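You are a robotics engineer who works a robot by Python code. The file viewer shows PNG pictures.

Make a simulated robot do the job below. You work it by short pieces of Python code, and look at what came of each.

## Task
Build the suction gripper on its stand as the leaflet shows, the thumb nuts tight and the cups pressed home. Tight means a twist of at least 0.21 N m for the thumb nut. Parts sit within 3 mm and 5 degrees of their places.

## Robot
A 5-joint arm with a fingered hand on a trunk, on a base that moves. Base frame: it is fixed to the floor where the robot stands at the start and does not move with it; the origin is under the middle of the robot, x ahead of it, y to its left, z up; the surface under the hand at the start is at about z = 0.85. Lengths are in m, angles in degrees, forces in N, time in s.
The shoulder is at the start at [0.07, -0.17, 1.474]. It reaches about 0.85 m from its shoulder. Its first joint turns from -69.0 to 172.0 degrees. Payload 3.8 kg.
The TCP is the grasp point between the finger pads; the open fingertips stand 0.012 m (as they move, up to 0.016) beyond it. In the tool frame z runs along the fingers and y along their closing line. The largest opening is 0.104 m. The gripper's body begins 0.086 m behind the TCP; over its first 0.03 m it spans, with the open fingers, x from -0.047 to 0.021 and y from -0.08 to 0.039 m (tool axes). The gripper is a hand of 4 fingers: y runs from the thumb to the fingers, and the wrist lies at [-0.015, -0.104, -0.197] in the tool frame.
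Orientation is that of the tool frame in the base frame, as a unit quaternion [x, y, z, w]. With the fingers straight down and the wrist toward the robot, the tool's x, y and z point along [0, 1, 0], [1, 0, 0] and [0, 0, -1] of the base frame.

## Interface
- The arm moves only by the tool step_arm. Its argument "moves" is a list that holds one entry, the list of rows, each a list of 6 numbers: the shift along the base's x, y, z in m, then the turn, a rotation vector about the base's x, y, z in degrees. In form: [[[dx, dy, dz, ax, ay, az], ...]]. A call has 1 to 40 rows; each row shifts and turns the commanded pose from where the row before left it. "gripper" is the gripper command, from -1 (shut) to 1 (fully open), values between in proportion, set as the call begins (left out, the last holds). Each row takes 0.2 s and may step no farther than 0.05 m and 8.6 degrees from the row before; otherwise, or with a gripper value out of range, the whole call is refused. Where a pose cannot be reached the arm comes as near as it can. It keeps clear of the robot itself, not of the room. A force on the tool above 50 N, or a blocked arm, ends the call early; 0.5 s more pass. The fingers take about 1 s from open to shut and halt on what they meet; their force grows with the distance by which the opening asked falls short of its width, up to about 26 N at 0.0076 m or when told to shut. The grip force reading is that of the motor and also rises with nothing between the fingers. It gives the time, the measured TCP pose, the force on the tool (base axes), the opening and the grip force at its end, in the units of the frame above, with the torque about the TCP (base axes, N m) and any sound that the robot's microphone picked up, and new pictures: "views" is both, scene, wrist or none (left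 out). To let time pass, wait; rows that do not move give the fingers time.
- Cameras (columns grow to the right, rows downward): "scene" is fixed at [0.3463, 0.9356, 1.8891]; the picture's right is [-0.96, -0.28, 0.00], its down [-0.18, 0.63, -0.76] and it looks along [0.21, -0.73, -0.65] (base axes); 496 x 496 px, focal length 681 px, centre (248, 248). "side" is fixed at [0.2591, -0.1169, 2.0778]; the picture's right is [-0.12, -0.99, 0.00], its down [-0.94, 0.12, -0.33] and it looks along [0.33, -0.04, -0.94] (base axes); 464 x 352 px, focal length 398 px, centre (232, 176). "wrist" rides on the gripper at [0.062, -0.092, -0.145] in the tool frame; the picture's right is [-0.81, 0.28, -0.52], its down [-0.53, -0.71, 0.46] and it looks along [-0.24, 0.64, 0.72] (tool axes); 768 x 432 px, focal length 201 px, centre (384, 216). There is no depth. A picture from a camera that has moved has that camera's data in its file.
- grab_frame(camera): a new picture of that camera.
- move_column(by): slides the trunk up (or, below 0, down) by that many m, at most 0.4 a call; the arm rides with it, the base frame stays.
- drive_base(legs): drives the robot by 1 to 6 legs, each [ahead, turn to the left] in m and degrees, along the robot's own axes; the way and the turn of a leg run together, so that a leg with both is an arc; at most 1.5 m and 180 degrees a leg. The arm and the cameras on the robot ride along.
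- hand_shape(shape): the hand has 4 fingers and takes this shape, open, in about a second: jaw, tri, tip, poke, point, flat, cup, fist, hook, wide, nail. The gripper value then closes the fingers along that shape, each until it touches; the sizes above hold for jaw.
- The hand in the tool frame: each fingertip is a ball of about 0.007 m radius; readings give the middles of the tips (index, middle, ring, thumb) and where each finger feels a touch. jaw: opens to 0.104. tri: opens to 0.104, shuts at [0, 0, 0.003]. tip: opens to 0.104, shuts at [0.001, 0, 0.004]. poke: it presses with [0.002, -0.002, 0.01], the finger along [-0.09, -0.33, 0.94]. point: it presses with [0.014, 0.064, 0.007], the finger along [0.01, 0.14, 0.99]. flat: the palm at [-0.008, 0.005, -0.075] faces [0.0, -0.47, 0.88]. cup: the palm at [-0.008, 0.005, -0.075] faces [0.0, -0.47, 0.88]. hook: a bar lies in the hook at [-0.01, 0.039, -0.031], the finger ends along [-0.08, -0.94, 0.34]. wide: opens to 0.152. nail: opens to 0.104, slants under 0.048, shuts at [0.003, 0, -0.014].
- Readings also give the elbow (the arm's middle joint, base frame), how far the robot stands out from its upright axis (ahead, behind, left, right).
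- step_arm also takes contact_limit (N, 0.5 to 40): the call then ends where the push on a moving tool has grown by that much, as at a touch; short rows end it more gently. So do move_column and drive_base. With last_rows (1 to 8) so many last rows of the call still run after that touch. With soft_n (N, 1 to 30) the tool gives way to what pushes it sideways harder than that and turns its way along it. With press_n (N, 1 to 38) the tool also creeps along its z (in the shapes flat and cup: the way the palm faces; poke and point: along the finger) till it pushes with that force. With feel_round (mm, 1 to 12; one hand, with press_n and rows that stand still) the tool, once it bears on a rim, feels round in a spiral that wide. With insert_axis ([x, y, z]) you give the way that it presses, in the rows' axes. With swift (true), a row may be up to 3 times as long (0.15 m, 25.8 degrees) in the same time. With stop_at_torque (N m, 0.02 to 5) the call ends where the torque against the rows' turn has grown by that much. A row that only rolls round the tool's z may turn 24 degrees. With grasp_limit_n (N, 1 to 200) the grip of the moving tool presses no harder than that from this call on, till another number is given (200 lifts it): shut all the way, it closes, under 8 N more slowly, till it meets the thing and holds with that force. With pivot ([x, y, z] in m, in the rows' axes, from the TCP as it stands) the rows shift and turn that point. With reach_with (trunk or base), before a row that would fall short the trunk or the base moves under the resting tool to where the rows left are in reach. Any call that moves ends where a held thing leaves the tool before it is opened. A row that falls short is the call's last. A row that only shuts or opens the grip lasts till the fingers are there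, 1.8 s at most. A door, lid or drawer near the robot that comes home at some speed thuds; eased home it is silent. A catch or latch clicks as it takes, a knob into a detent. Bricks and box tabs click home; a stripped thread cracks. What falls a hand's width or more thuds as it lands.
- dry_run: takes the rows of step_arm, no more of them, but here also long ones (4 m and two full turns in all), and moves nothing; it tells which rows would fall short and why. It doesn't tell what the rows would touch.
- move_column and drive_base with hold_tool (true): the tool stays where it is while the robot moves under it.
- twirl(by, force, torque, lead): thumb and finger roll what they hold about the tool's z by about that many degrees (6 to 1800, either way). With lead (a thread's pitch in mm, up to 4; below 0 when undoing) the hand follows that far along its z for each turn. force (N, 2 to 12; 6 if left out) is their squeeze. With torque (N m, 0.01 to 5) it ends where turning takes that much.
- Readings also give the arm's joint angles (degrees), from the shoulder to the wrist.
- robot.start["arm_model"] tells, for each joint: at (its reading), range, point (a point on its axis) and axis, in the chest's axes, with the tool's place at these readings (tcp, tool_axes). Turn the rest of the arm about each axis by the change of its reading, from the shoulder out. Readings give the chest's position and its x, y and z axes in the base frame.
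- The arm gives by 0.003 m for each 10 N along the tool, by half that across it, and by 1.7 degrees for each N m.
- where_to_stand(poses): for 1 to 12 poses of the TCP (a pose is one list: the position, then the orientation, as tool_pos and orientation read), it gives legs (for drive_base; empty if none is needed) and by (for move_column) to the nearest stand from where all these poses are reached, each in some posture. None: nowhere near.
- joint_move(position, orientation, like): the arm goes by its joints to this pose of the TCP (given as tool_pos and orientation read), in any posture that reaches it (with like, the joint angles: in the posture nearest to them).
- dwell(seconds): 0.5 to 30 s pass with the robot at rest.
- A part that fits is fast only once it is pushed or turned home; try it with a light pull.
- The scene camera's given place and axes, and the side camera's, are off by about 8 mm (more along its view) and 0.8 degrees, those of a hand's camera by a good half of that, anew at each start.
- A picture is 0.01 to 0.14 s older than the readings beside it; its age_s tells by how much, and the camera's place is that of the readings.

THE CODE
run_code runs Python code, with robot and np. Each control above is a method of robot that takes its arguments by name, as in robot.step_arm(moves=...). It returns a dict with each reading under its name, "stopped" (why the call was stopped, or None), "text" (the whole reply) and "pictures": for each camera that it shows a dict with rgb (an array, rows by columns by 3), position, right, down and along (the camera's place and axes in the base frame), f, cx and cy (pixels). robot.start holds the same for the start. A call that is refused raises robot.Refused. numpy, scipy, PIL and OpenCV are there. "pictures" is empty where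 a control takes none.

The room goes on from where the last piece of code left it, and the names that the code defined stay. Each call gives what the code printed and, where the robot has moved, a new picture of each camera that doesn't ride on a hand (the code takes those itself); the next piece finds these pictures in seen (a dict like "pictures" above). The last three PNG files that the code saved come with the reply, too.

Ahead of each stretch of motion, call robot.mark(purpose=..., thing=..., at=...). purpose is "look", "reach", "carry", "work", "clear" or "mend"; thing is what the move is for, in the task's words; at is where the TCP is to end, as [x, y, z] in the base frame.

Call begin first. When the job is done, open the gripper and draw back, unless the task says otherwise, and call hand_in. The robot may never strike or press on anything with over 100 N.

Request:
begin()

```text
The code runs in /workdir/runs/start0.
t: 0.0
tool_pos: [0.5172, -0.5143, 1.1527]
orientation: [0.707, 0.707, 0.0, 0.0]
ft_force: [0.0, -0.5, -0.1]
ft_torque: [0.02, -0.01, -0.01]
gripper_width: 0.1037
finger_force: 0.1
shape: jaw
fingertips: [[0.0062, 0.0582, 0.0028], [-0.0105, 0.0591, 0.0038], [-0.0284, 0.0598, -0.0002], [-0.0002, -0.0596, 0.0018]]
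joint angles: [-53.0, 119.0, 0.0, 81.3, 0.0, 8.6, 119.0]
elbow: [0.2202, -0.4647, 1.5516]
trunk travel left (down, up): [-0.927, 0.013]
robot x, y, heading: [-0.0004, -0.0011, 0.1]
stands out: [0.594, 0.272, 0.309, 0.581]
chest position: [-0.0003, -0.0006, 1.474]
chest axes: [[1.0, 0.0, -0.0001], [0.0, 1.0, 0.0003], [0.0001, -0.0003, 1.0]]
at 0 s; pictures: scene, side
```

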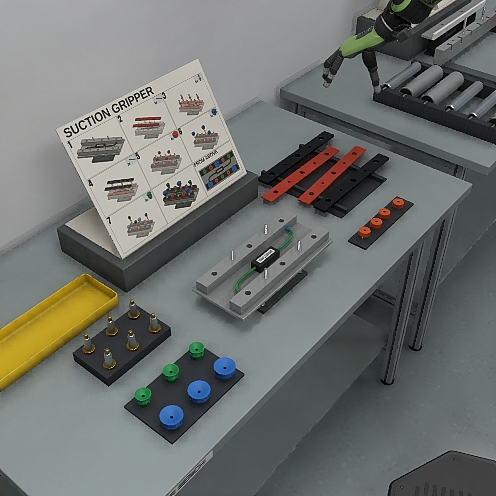

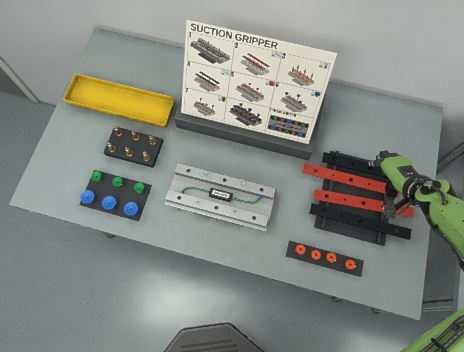

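```python
from PIL import Image
import cv2, json
print(robot.start.keys())
print(robot.start['arm_model'])
def save(p,name,scale=1,crop=None):
    im=Image.fromarray(p['rgb'] if isinstance(p,dict) else p)
    if crop: im=im.crop(crop)
    im=im.resize((int(im.width*scale),int(im.height*scale)),Image.LANCZOS)
    im.save(name)
S=robot.start['pictures']
for k,v in S.items(): print(k,{a:b for a,b in v.items() if a!='rgb'})
save(S['scene'],'a.png',5,(45,50,260,270))
save(S['side'],'b.png',6,(170,10,345,160))
w=robot.grab_frame(camera='wrist')
print(w.keys()); 
w=w['pictures']['wrist']
save(w,'c.png',1.5)
print({a:b for a,b in w.items() if a!='rgb'})
```

```text
dict_keys(['stopped', 'text', 't', 'tool_pos', 'orientation', 'ft_force', 'ft_torque', 'gripper_width', 'finger_force', 'shape', 'fingertips', 'joint angles', 'elbow', 'trunk travel left (down, up)', 'robot x, y, heading', 'stands out', 'chest position', 'chest axes', 'pictures', 'arm_model'])
{'at': [-53.0, 119.02, 0.0, 81.35, 0.0, 8.65, 119.02], 'range': [[-66.0, 170.0], [-23.0, 147.0], [0.0, 0.0], [2.0, 144.0], [0.0, 0.0], [-115.0, 115.0], [-172.0, 172.0]], 'point': [[0.0699, -0.1, 0.0001], [0.0699, -0.1692, 0.0001], [0.1094, -0.2582, 0.0299], [0.2193, -0.466, 0.0757], [0.2872, -0.5036, 0.0202], [0.4132, -0.529, -0.1235], [0.4463, -0.529, -0.1675]], 'axis': [[0.0, -1.0, 0.0003], [-0.6019, 0.0002, 0.7986], [0.0, 0.0, 0.0], [0.6983, 0.4852, 0.5262], [0.0, 0.0, 0.0], [0.6983, 0.4852, 0.5262], [0.6019, -0.0003, -0.7986]], 'slides': [False, False, False, False, False, False, False], 'tcp': [0.5176, -0.5141, -0.3208], 'tool_axes': [[0.0, 1.0, -0.0004], [1.0, 0.0, 0.0001], [0.0001, -0.0004, -1.0]]}
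scene {'position': array([0.3463, 0.9356, 1.8891]), 'right': array([-0.9594, -0.2821,  0.    ]), 'down': array([-0.1842,  0.6265, -0.7573]), 'along': array([ 0.2136, -0.7266, -0.653 ]), 'f': 681.4, 'cx': 248.0, 'cy': 248.0, 'age_s': 0.066}
wrist {'position': array([ 0.4246, -0.4508,  1.2969]), 'right': array([ 0.2753, -0.8097,  0.5182]), 'down': array([-0.7123, -0.5339, -0.4556]), 'along': array([ 0.6457, -0.2438, -0.7237]), 'f': 200.6, 'cx': 384.0, 'cy': 216.0, 'age_s': 0.042}
side {'position': array([ 0.2591, -0.1169,  2.0778]), 'right': array([-0.1246, -0.9922,  0.    ]), 'down': array([-0.9352,  0.1175, -0.3339]), 'along': array([ 0.3313, -0.0416, -0.9426]), 'f': 397.8, 'cx': 232.0, 'cy': 176.0, 'age_s': 0.095}
dict_keys(['stopped', 'text', 'taken', 'pictures'])
{'position': array([ 0.4246, -0.4508,  1.2969]), 'right': array([ 0.2753, -0.8097,  0.5182]), 'down': array([-0.7123, -0.5339, -0.4556]), 'along': array([ 0.6457, -0.2438, -0.7237]), 'f': 200.6, 'cx': 384.0, 'cy': 216.0, 'age_s': 0.042}
at 0 s; pictures: a.png, b.png, c.png
```

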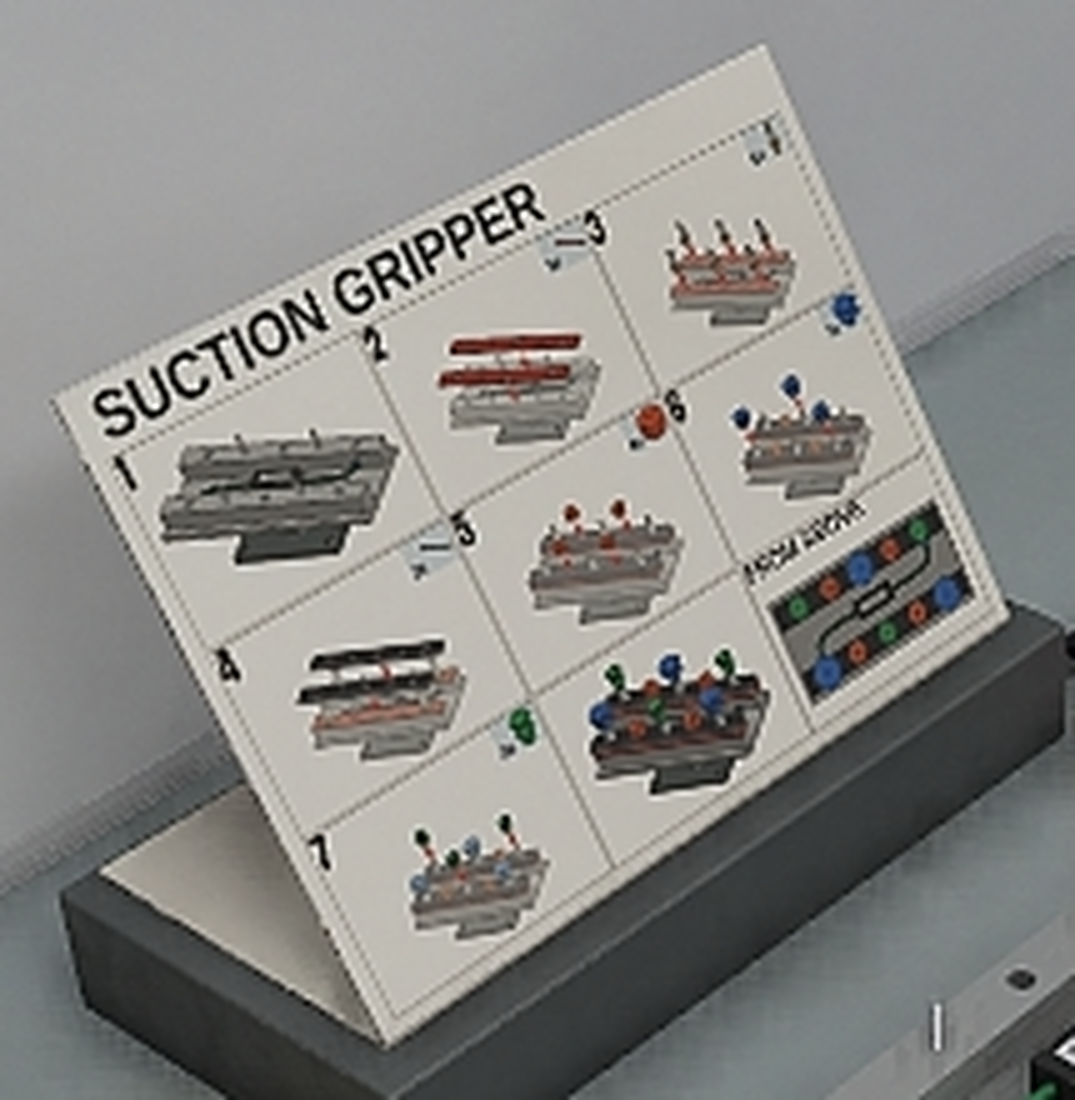

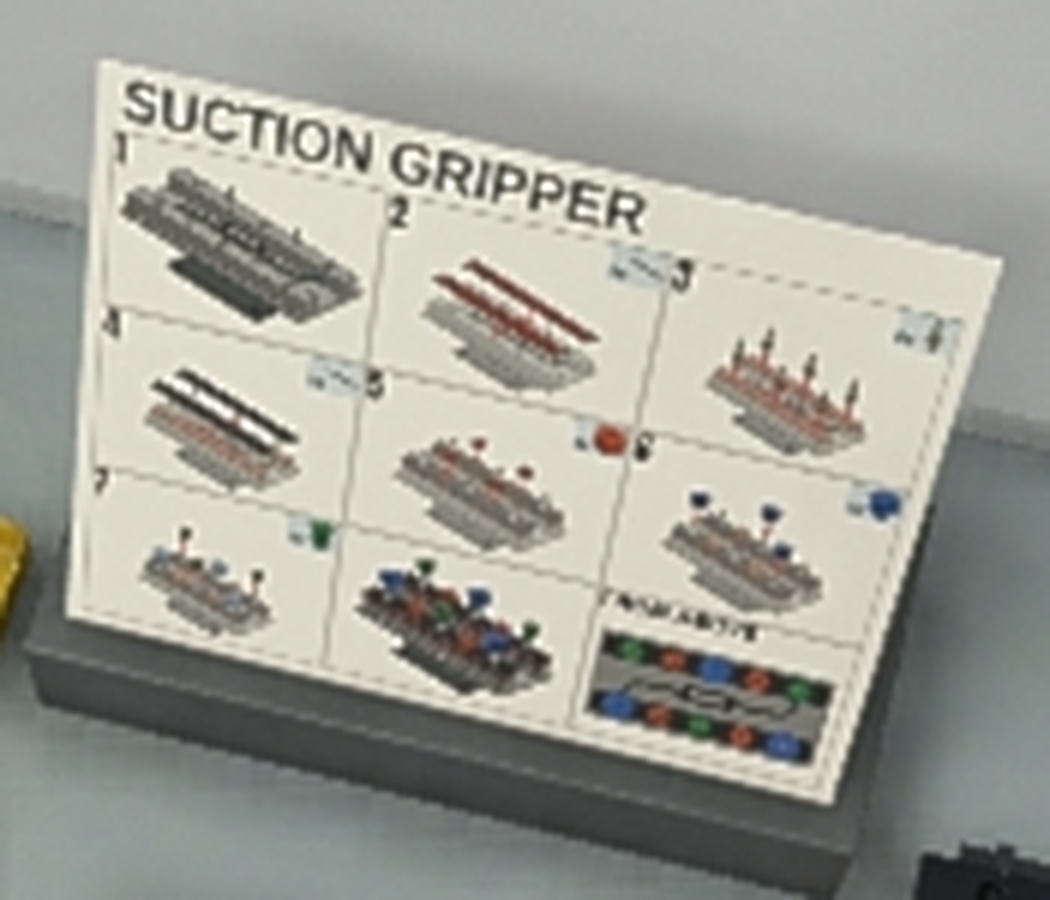

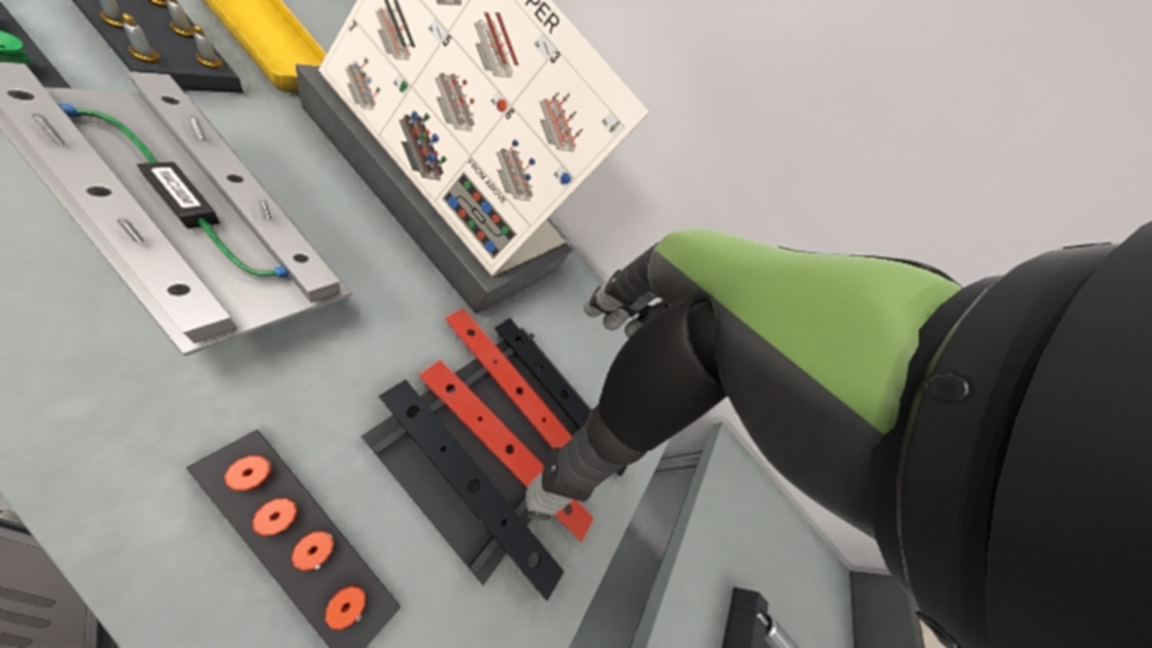

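```python
def grab(cam,n=1):
    acc=None
    for i in range(n):
        p=robot.grab_frame(camera=cam)['pictures'][cam]
        acc=p['rgb'].astype(float) if acc is None else acc+p['rgb']
    p=dict(p); p['f32']=acc/n; p['rgb']=np.clip(acc/n+.5,0,255).astype(np.uint8)
    return p
sc0=grab('scene',12); sd0=grab('side',12); w0=grab('wrist',12)
save(sc0,'a.png',5,(180,110,430,340))
save(sc0,'b.png',5,(60,280,260,460))
save(sd0,'c.png',4,(60,110,430,290))
```

```text
at 0 s; pictures: a.png, b.png, c.png
```

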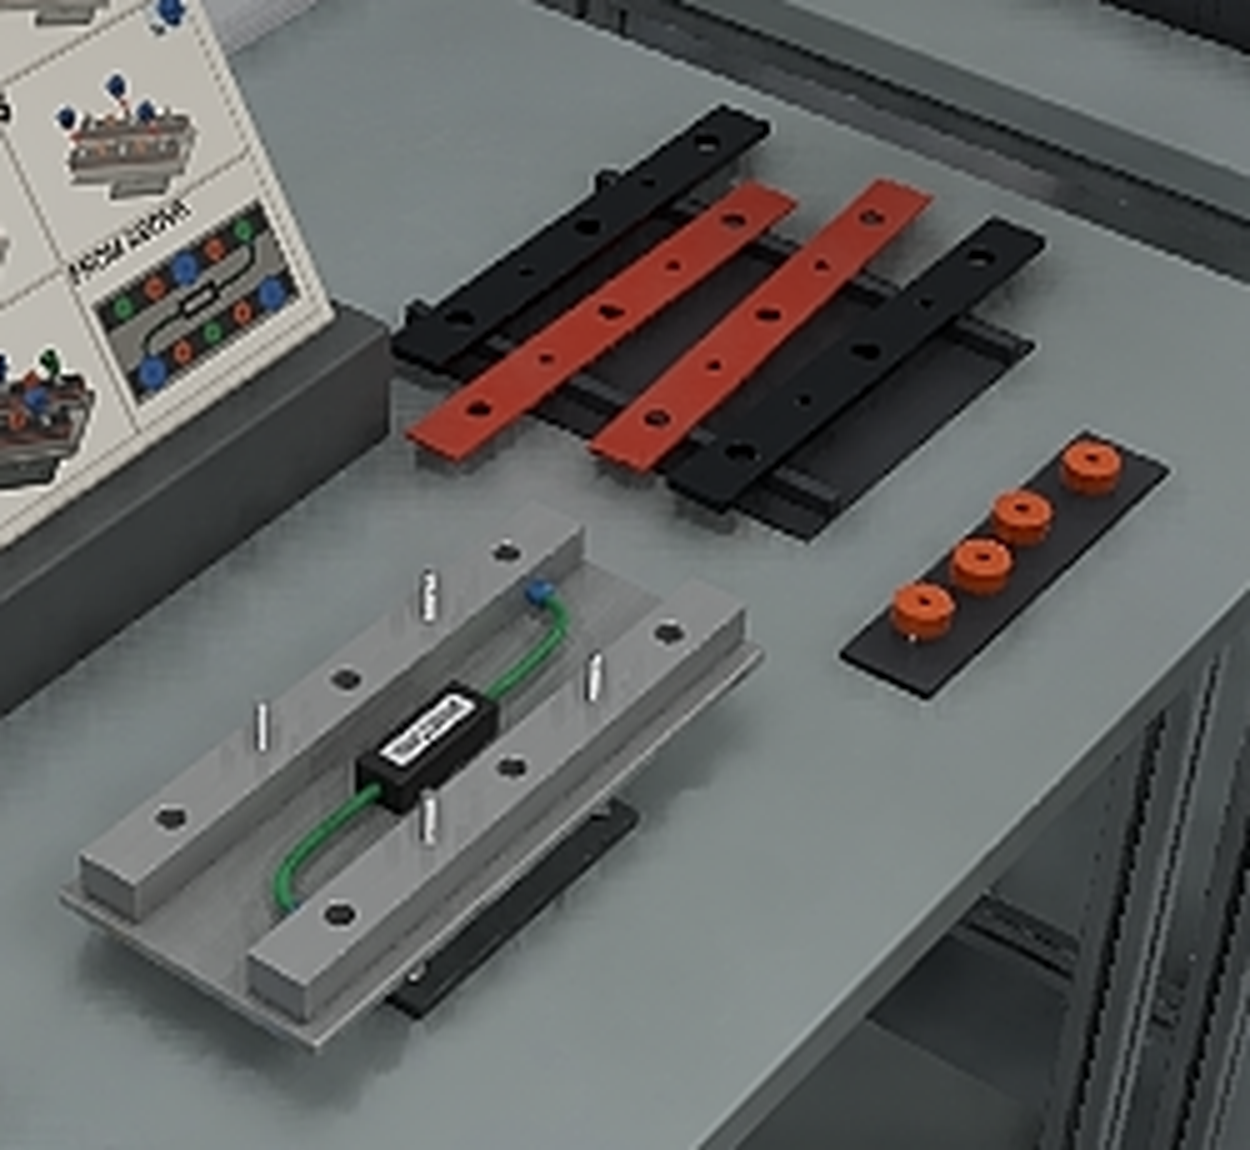

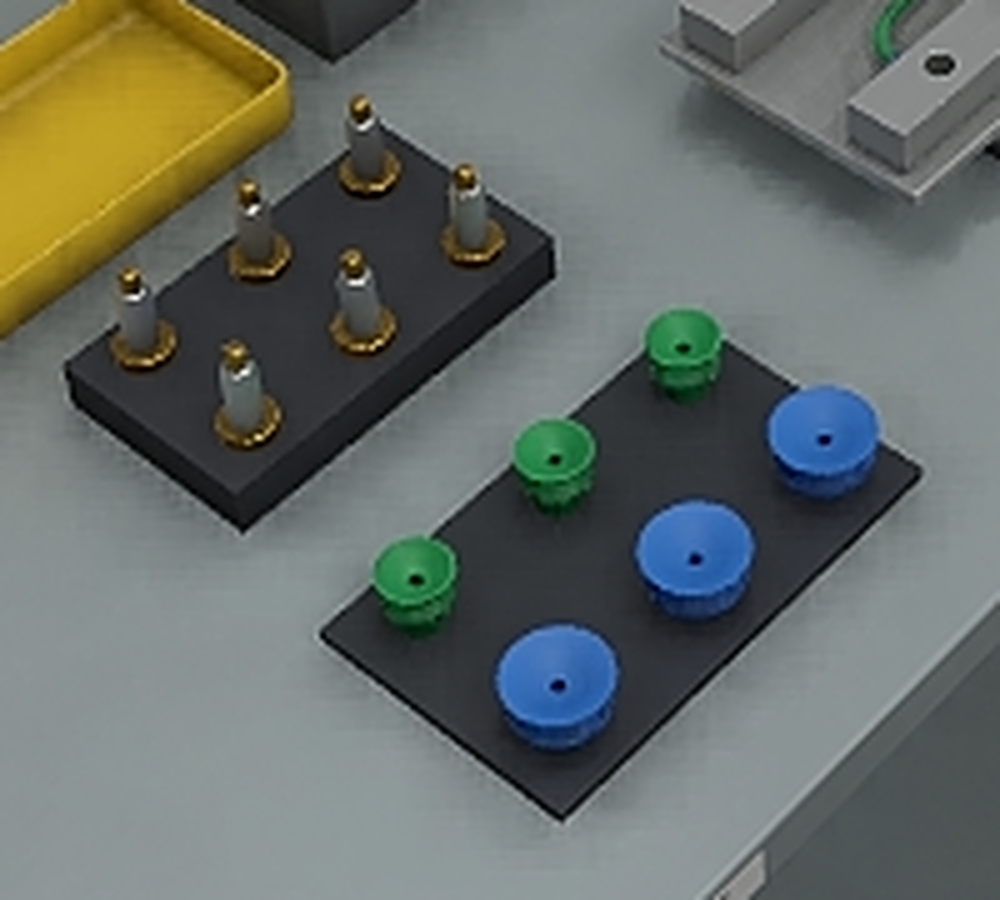

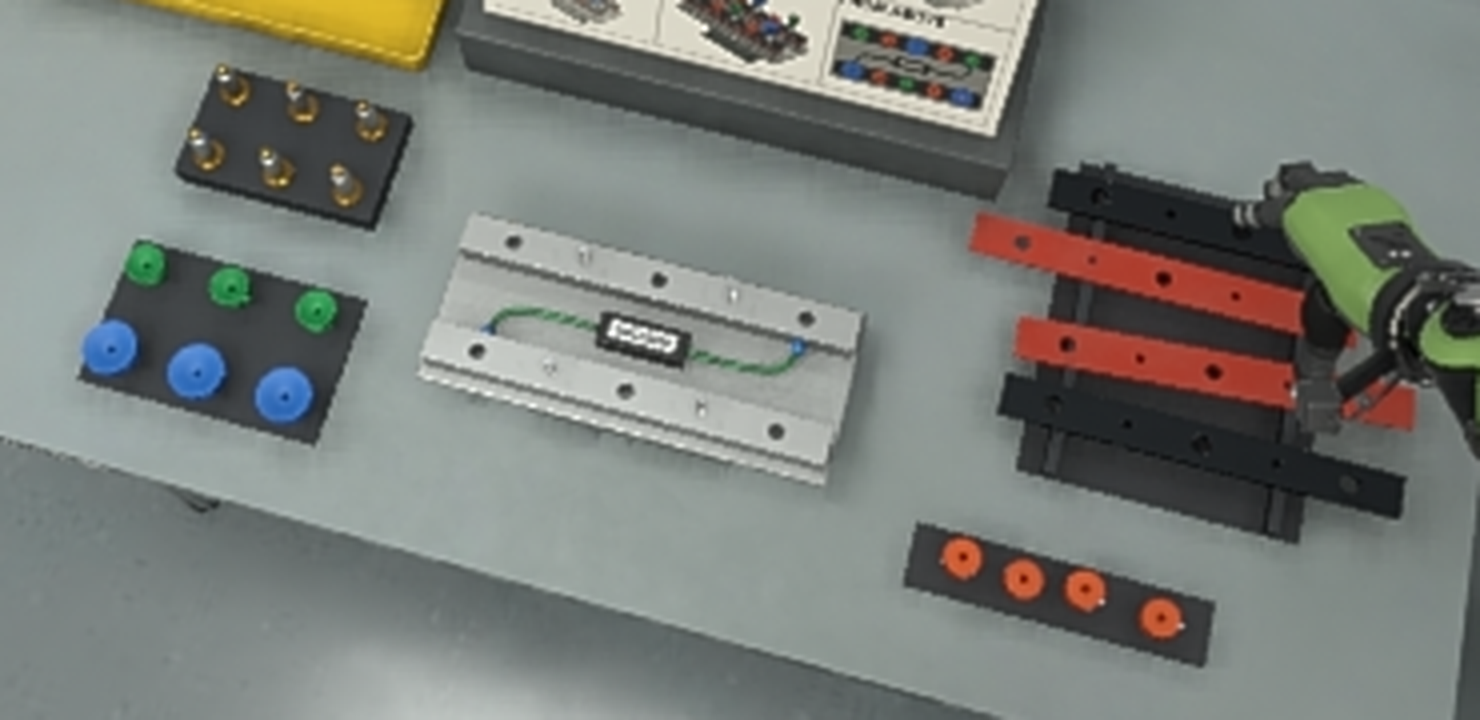

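```python
def rect(p,quad,size,name):
    H=cv2.getPerspectiveTransform(np.float32([[0,0],[size[0],0],[size[0],size[1]],[0,size[1]]]),np.float32(quad))
    im=cv2.warpPerspective(p['f32'].astype(np.float32),H,size,flags=cv2.INTER_LANCZOS4|cv2.WARP_INVERSE_MAP)
    Image.fromarray(np.clip(im,0,255).astype(np.uint8)).save(name)
rect(sc0,[(55,129.5),(198,58.5),(246.5,173.5),(122,259)],(1500,1100),'a.png')
save(w0,'b.png',6,(205,0,440,195))
save(w0,'c.png',4,(0,0,300,260))
```

```text
at 0 s; pictures: a.png, b.png, c.png
```

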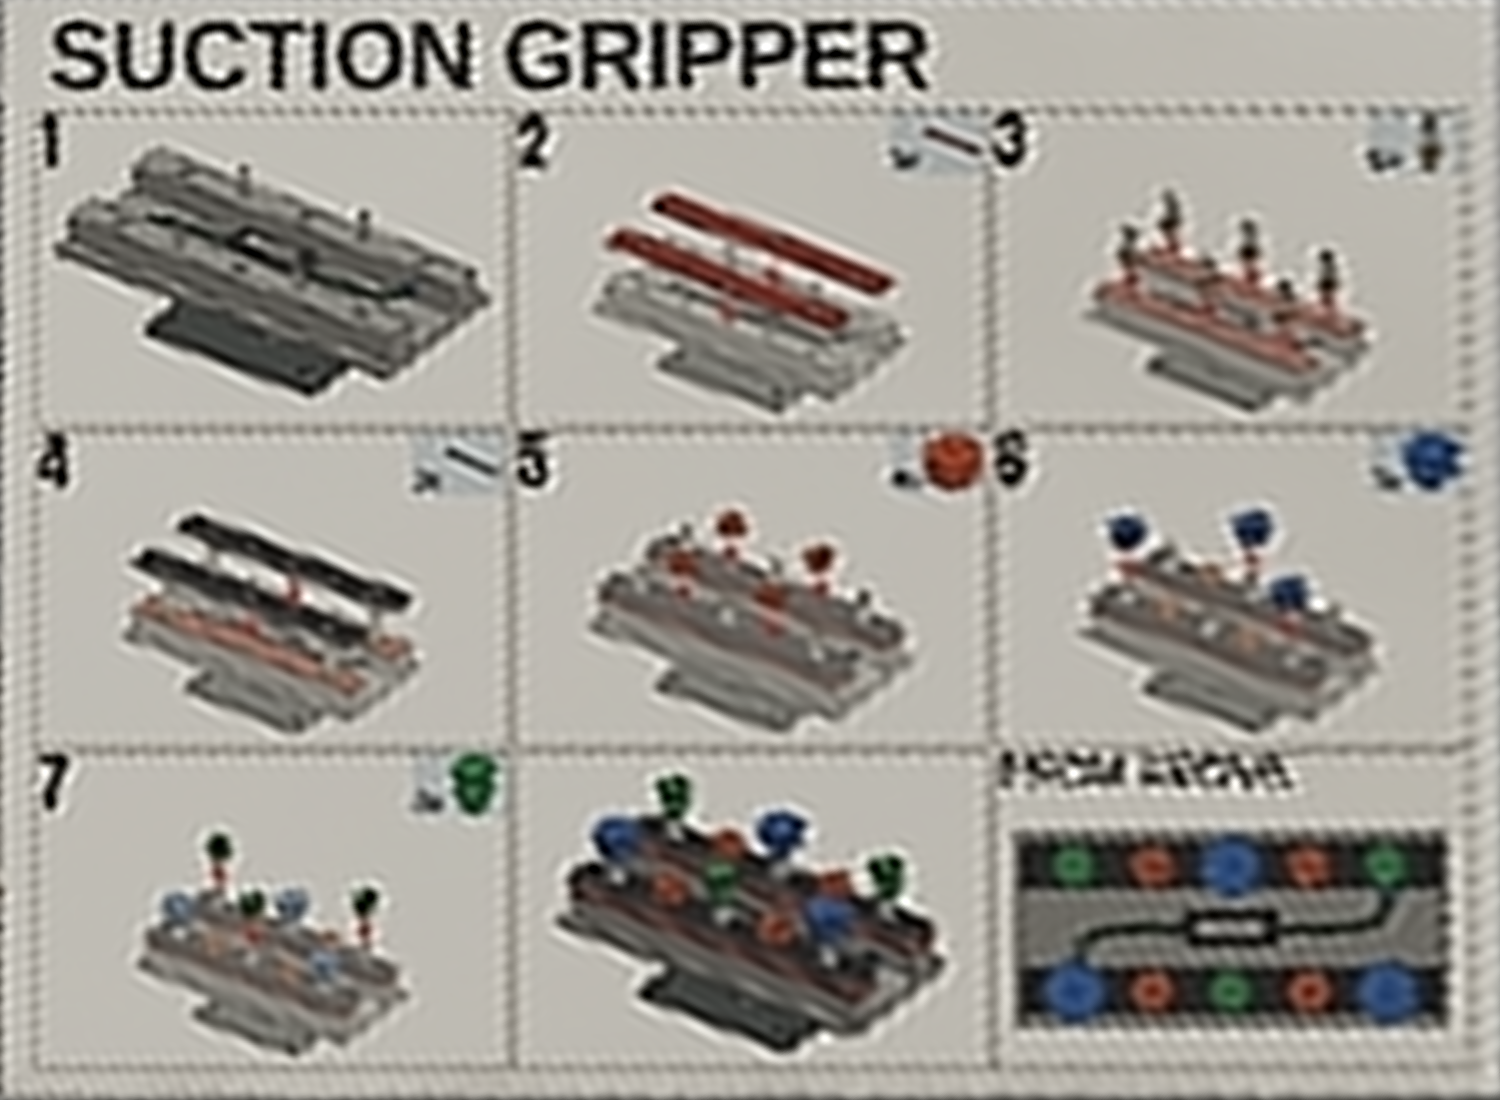

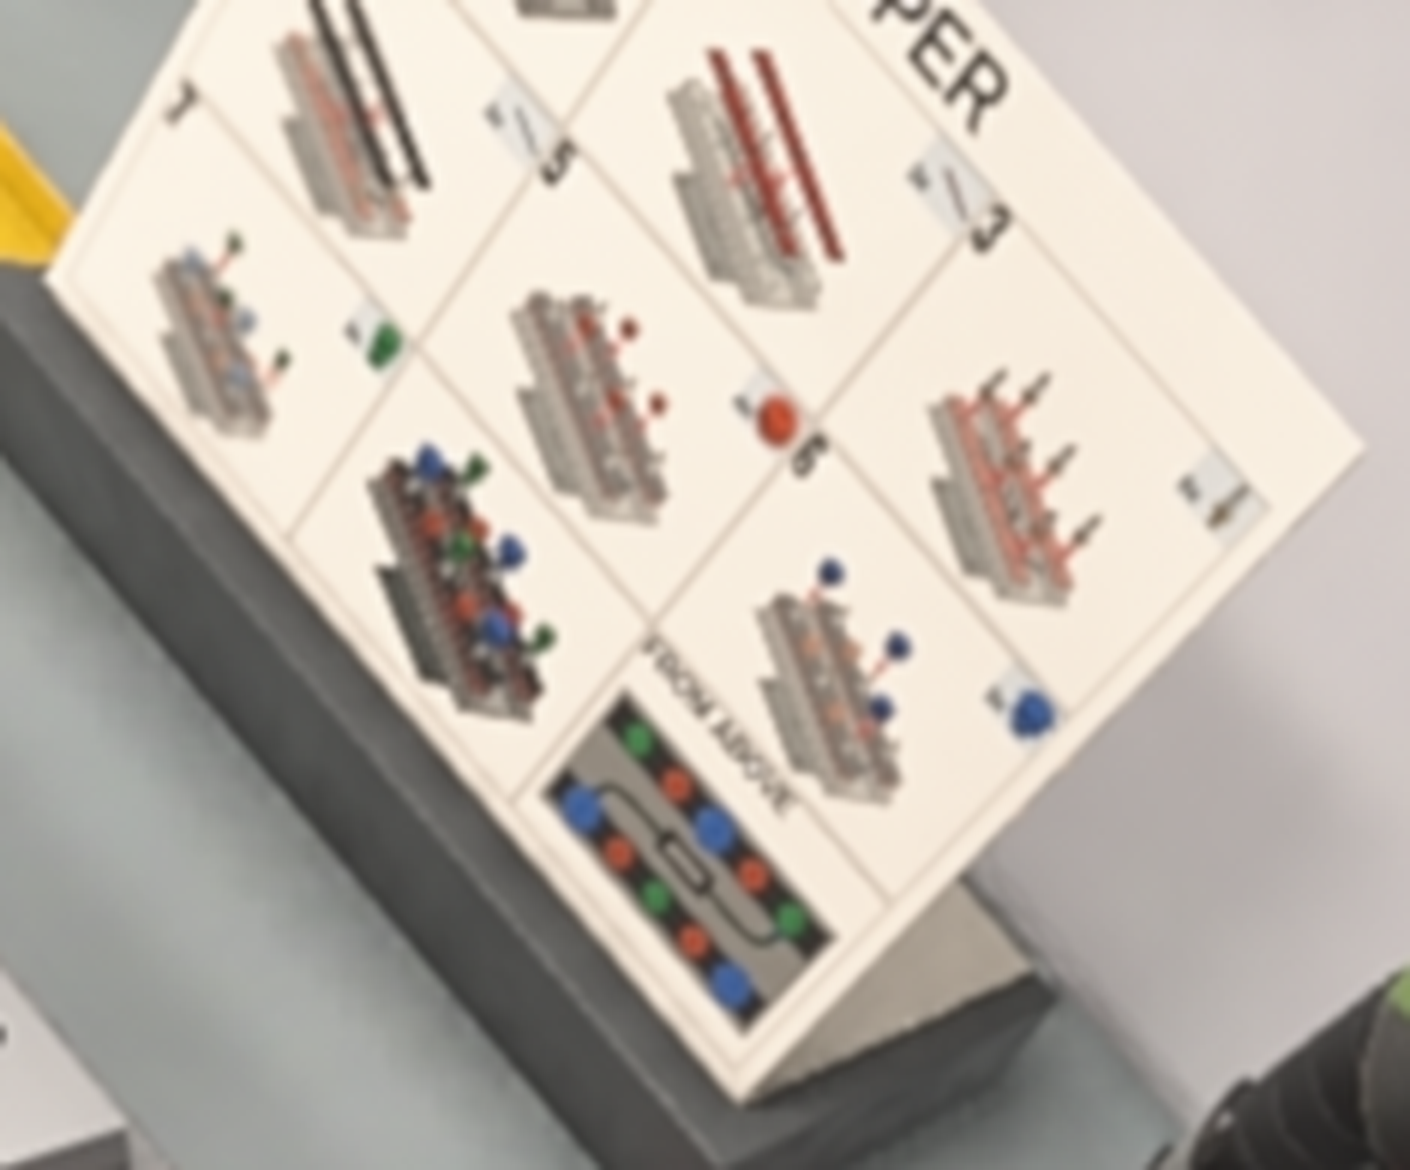

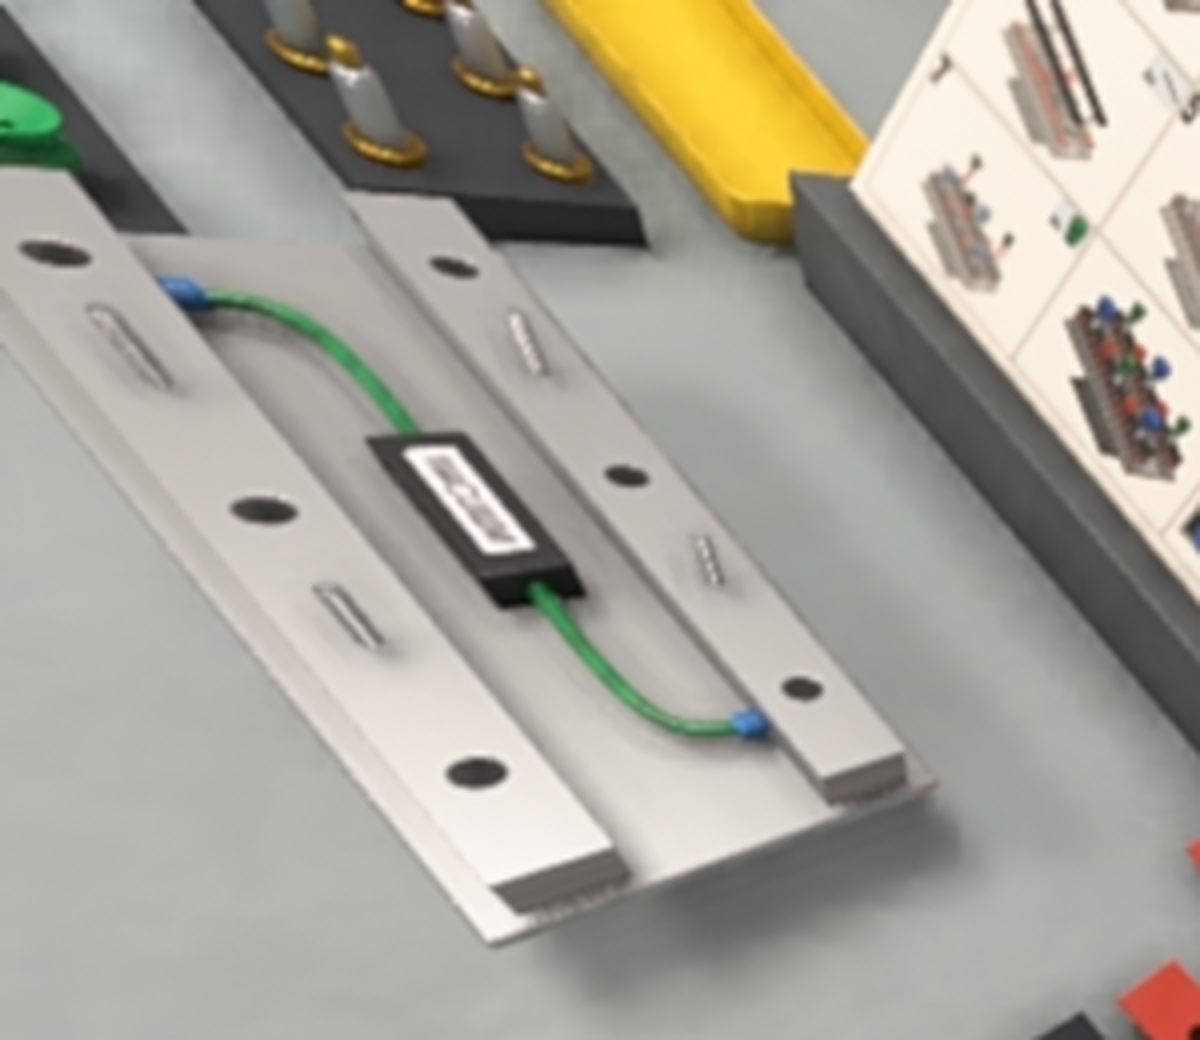

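```python
from scipy.spatial.transform import Rotation as Rot
from scipy.optimize import least_squares
np.set_printoptions(precision=4,suppress=True,linewidth=160)
def Rc(p): return np.array([p['right'],p['down'],p['along']]).T
def proj(p,X):
    X=np.atleast_2d(X); c=(X-p['position'])@Rc(p)
    return np.c_[p['cx']+p['f']*c[:,0]/c[:,2],p['cy']+p['f']*c[:,1]/c[:,2]]
def ray(p,uv):
    d=Rc(p)@np.array([(uv[0]-p['cx'])/p['f'],(uv[1]-p['cy'])/p['f'],1.]); return d/np.linalg.norm(d)
def onz(p,uv,z):
    d=ray(p,uv); return p['position']+d*(z-p['position'][2])/d[2]
def tri(obs):
    A=np.zeros((3,3));b=np.zeros(3)
    for p,uv in obs:
        d=ray(p,uv);M=np.eye(3)-np.outer(d,d);A+=M;b+=M@p['position']
    return np.linalg.solve(A,b)
# continuous pixel coords: pixel i covers [i,i+1)
def blob(p,uv,r=4,dark=True,ch=None,it=3):
    im=p['f32'] if 'f32' in p else p['rgb'].astype(float)
    g=im.mean(2) if ch is None else im[:,:,ch]
    u,v=uv
    for _ in range(it):
        R=int(r+2); x0=max(int(u)-R,0); y0=max(int(v)-R,0)
        sub=g[y0:y0+2*R+1,x0:x0+2*R+1]
        yy,xx=np.mgrid[y0:y0+sub.shape[0],x0:x0+sub.shape[1]]+0.5
        d=np.hypot(xx-u,yy-v)
        s=sub if dark else -sub
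        ring=np.median(s[(d>r-1)&(d<=r+0.5)]); lo=s[d<=r].min()
        wgt=np.clip((ring-s)/(ring-lo+1e-6)-0.25,0,0.5)*(d<=r)
        if wgt.sum()<=0: break
        u=(wgt*xx).sum()/wgt.sum(); v=(wgt*yy).sum()/wgt.sum()
    return np.array([u,v])
def c5(x,y,ox,oy,s): return (ox+x/s,oy+y/s)
# names: F=far rail, N=near rail; 0 = left(+y), 2 = right
sc_pts={'F0':(172,818),'F1':(346,679),'F2':(507,552),'N0':(340,914),'N1':(512,767),'N2':(668,633),
 'RA0':(480,408),'RAa':(546,358),'RA1':(611,311),'RAb':(673,265),'RA2':(733,219),
 'RB0':(657,418),'RBa':(713,365),'RB1':(767,314),'RBb':(821,264),'RB2':(871,216),
 'n0':(924,601),'n1':(982,557),'n2':(1022,508),'n3':(1092,458)}
sc_pts={k:c5(*v,180,110,5) for k,v in sc_pts.items()}
sd_pts={'F0':(513,242),'F1':(658,280),'F2':(806,318),'N0':(476,350),'N1':(625,390),'N2':(776,431),
 'RA0':(1022,242),'RAa':(1092,260),'RA1':(1163,278),'RAb':(1235,296),
 'RB0':(1067,344),'RBa':(1140,358),'RB1':(1213,371),
 'n0':(962,557),'n1':(1023,579),'n2':(1085,590),'n3':(1161,618)}
sd_pts={k:c5(*v,60,110,4) for k,v in sd_pts.items()}
w_pts={'F0':(454/4,266/4),'F1':(627/4,476/4),'F2':(802/4,689/4),'N0':(55/4,253/4),'N1':(264/4,510/4),'N2':(477/4,773/4)}
w_pts.update({k:(v[0]/1.5,v[1]/1.5) for k,v in {'RA0':(471,332),'RAa':(495,361),'RA1':(519,391),'RAb':(544,420),'RB0':(450,388),'RBa':(480,419),'RB1':(509,449),'n0':(248,472),'n1':(275,516),'n2':(313,550),'n3':(345,608)}.items()})
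O={}
for nm,p,pts in (('sc',sc0,sc_pts),('sd',sd0,sd_pts),('w',w0,w_pts)):
    O[nm]={}
    for k,uv in pts.items():
        r={'sc':4.5,'sd':3.5,'w':6}[nm]
        if k[-1] in 'ab' or k[0]=='n': r={'sc':3,'sd':2.5,'w':4}[nm]
        if nm=='w' and k[0]=='N': r=12
        if nm=='w' and k[0]=='F': r=8
        O[nm][k]=blob(p,uv,r,ch=0)
        #print(nm,k,O[nm][k]-uv)
cams={'sc':sc0,'sd':sd0,'w':w0}
for k in sc_pts:
    obs=[(cams[c],O[c][k]) for c in cams if k in O[c]]
    if len(obs)>1:
        X=tri(obs); print(k,X,[ (proj(p,X)[0]-uv).round(1) for p,uv in obs])
```

```text
F0 [ 0.6985 -0.0334  0.9311] [array([2.4, 0.2]), array([-1.2, -0.5]), array([3.6, 0.7])]
F1 [ 0.6546 -0.1403  0.9297] [array([2.2, 0. ]), array([-1.3, -0.6]), array([3.1, 0.6])]
F2 [ 0.6107 -0.2477  0.9279] [array([ 1.9, -0.1]), array([-1.3, -0.6]), array([2.6, 0.4])]
N0 [0.6149 0.0013 0.9311] [array([2.9, 0.4]), array([-1.1, -0.4]), array([6.2, 0.4])]
N1 [ 0.5709 -0.1056  0.9298] [array([2.8, 0.1]), array([-1.2, -0.5]), array([5.7, 0.1])]
N2 [ 0.5267 -0.2126  0.9281] [array([2.7, 0. ]), array([-1.2, -0.6]), array([ 4.9, -0.6])]
RA0 [ 0.6747 -0.4414  0.8602] [array([ 0.8, -0.1]), array([-0.9, -0.9]), array([0.3, 0.9])]
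RAa [ 0.6533 -0.4965  0.8578] [array([ 0.7, -0. ]), array([-0.5, -0.8]), array([0. , 0.7])]
RA1 [ 0.6316 -0.5522  0.8549] [array([0.7, 0. ]), array([-0.4, -1. ]), array([-0.1,  0.8])]
RAb [ 0.6098 -0.6085  0.8527] [array([0.5, 0. ]), array([-0.2, -0.8]), array([-0.3,  0.7])]
RB0 [ 0.5849 -0.4609  0.858 ] [array([1.2, 0.2]), array([-0.8, -0.7]), array([0.8, 0.2])]
RBa [ 0.5669 -0.5178  0.8556] [array([1.1, 0.3]), array([-0.5, -0.9]), array([0.4, 0.2])]
RB1 [ 0.5493 -0.5757  0.8525] [array([1. , 0.3]), array([-0.2, -0.8]), array([0.2, 0. ])]
n0 [ 0.4272 -0.3456  0.8653] [array([ 2.7, -0.1]), array([-1.1, -0.5]), array([ 4.5, -2.5])]
n1 [ 0.405  -0.3886  0.8638] [array([ 2.8, -0. ]), array([-0.9, -0.6]), array([ 4. , -3.2])]
n2 [ 0.3922 -0.434   0.863 ] [array([2.8, 0. ]), array([-0.7, -0.5]), array([ 3.6, -3.9])]
n3 [ 0.3638 -0.4869  0.8619] [array([ 3. , -0.1]), array([-0.6, -0.6]), array([ 3.3, -5. ])]
at 0 s; pictures: none, as the robot has not moved
```

```python
def adj(p,x):
    q=dict(p); R=Rot.from_rotvec(x[3:6]).as_matrix()@Rc(p)
    q['position']=p['position']+x[:3]; q['right'],q['down'],q['along']=R.T; return q
keys=[k for k in sc_pts if sum(k in O[c] for c in cams)>1]
X0=np.array([tri([(cams[c],O[c][k]) for c in cams if k in O[c]]) for k in keys])
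def res(x):
    r=[];X=x[18:].reshape(-1,3)
    for i,c in enumerate(cams):
        q=adj(cams[c],x[6*i:6*i+6]); s=0.55 if c=='w' else 1
        r+=list(x[6*i:6*i+3]/(0.006*s))+list(x[6*i+3:6*i+6]/(np.radians(0.6)*s))
        for j,k in enumerate(keys):
            if k in O[c]: r+=list((proj(q,X[j])[0]-O[c][k])/0.2)
    for grp in (['F0','F1','F2','N0','N1','N2'],['n0','n1','n2','n3'],['RA0','RAa','RA1','RAb','RB0','RBa','RB1']):
        z=np.array([X[keys.index(k),2] for k in grp]); r+=list((z-z.mean())/0.0003)
    return np.array(r)
sol=least_squares(res,np.r_[np.zeros(18),X0.ravel()],loss='soft_l1')
print(sol.cost); print(sol.x[:18].reshape(3,6))
XX=dict(zip(keys,sol.x[18:].reshape(-1,3)))
for k in keys: print(k,XX[k])
C={c:adj(cams[c],sol.x[6*i:6*i+6]) for i,c in enumerate(cams)}
d=(XX['F0']+XX['N0']-XX['F2']-XX['N2'])/2; print(np.linalg.norm(d),np.degrees(np.arctan2(d[0],d[1])), np.linalg.norm(XX['F1']-XX['N1']))
U=np.array([d[0],d[1],0]);U/=np.linalg.norm(U);V=np.array([U[1],-U[0],0])
def uv(X): return np.array([X@U,X@V,X[2]])
def ortho(p,z,u0,u1,v0,v1,s,name=None):
    us=np.arange(u1,u0,-s);vs=np.arange(v1,v0,-s)
    uu,vv=np.meshgrid(us,vs); P=uu[...,None]*U+vv[...,None]*V+np.array([0,0,z])
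    q=proj(p,P.reshape(-1,3)).reshape(*uu.shape,2).astype(np.float32)-0.5
    im=cv2.remap(p['f32'].astype(np.float32) if 'f32' in p else p['rgb'].astype(np.float32),q[...,0],q[...,1],cv2.INTER_CUBIC)
    im=np.clip(im,0,255).astype(np.uint8)
    if name: Image.fromarray(im).save(name)
    return im
def gridimg(im,u1,v1,s,step):
    im=im.copy()
    for u in np.arange(np.floor(u1/step)*step,u1-im.shape[1]*s,-step):
        x=int(round((u1-u)/s)); cv2.line(im,(x,0),(x,im.shape[0]),(255,255,0),1); cv2.putText(im,'%.2f'%u,(x+2,12),0,0.4,(255,0,255),1)
    for v in np.arange(np.floor(v1/step)*step,v1-im.shape[0]*s,-step):
        y=int(round((v1-v)/s)); cv2.line(im,(0,y),(im.shape[1],y),(255,255,0),1); cv2.putText(im,'%.2f'%v,(2,y-2),0,0.4,(255,0,255),1)
    return im
Image.fromarray(gridimg(ortho(C['sd'],0.85,-0.7,0.9,0.2,1.2,0.001),0.9,1.2,0.001,0.1)).save('a.png')
Image.fromarray(gridimg(ortho(C['sd'],0.0,-1.2,1.5,-0.3,1.2,0.002),1.5,1.2,0.002,0.2)).save('b.png')
Image.fromarray(gridimg(ortho(C['sc'],0.0,-1.8,0.9,-0.5,1.0,0.002),0.9,1.0,0.002,0.2)).save('c.png')
```

```text
7.287049528470807
[[-0.0073  0.0005  0.0022 -0.0081  0.0014  0.0001]
 [ 0.0001  0.0005 -0.0037 -0.0008 -0.0024 -0.0033]
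 [ 0.0015 -0.0003  0.0003  0.0066  0.0019 -0.0091]]
F0 [ 0.6948 -0.0396  0.9409]
F1 [ 0.6503 -0.1453  0.9409]
F2 [ 0.6058 -0.251   0.941 ]
N0 [ 0.6122 -0.0048  0.9409]
N1 [ 0.5678 -0.1105  0.9409]
N2 [ 0.5234 -0.2161  0.9409]
RA0 [ 0.6662 -0.4399  0.8789]
RAa [ 0.6441 -0.4928  0.8789]
RA1 [ 0.6218 -0.5453  0.8788]
RAb [ 0.5996 -0.5982  0.8789]
RB0 [ 0.5776 -0.4578  0.8789]
RBa [ 0.5593 -0.512   0.8789]
RB1 [ 0.5412 -0.5663  0.8789]
n0 [ 0.4246 -0.3452  0.8826]
n1 [ 0.4027 -0.3871  0.8825]
n2 [ 0.3899 -0.4309  0.8826]
n3 [ 0.3619 -0.4818  0.8826]
0.22928623788990948 22.813681731038333 0.08958563083166146
at 0 s; pictures: a.png, b.png, c.png
```

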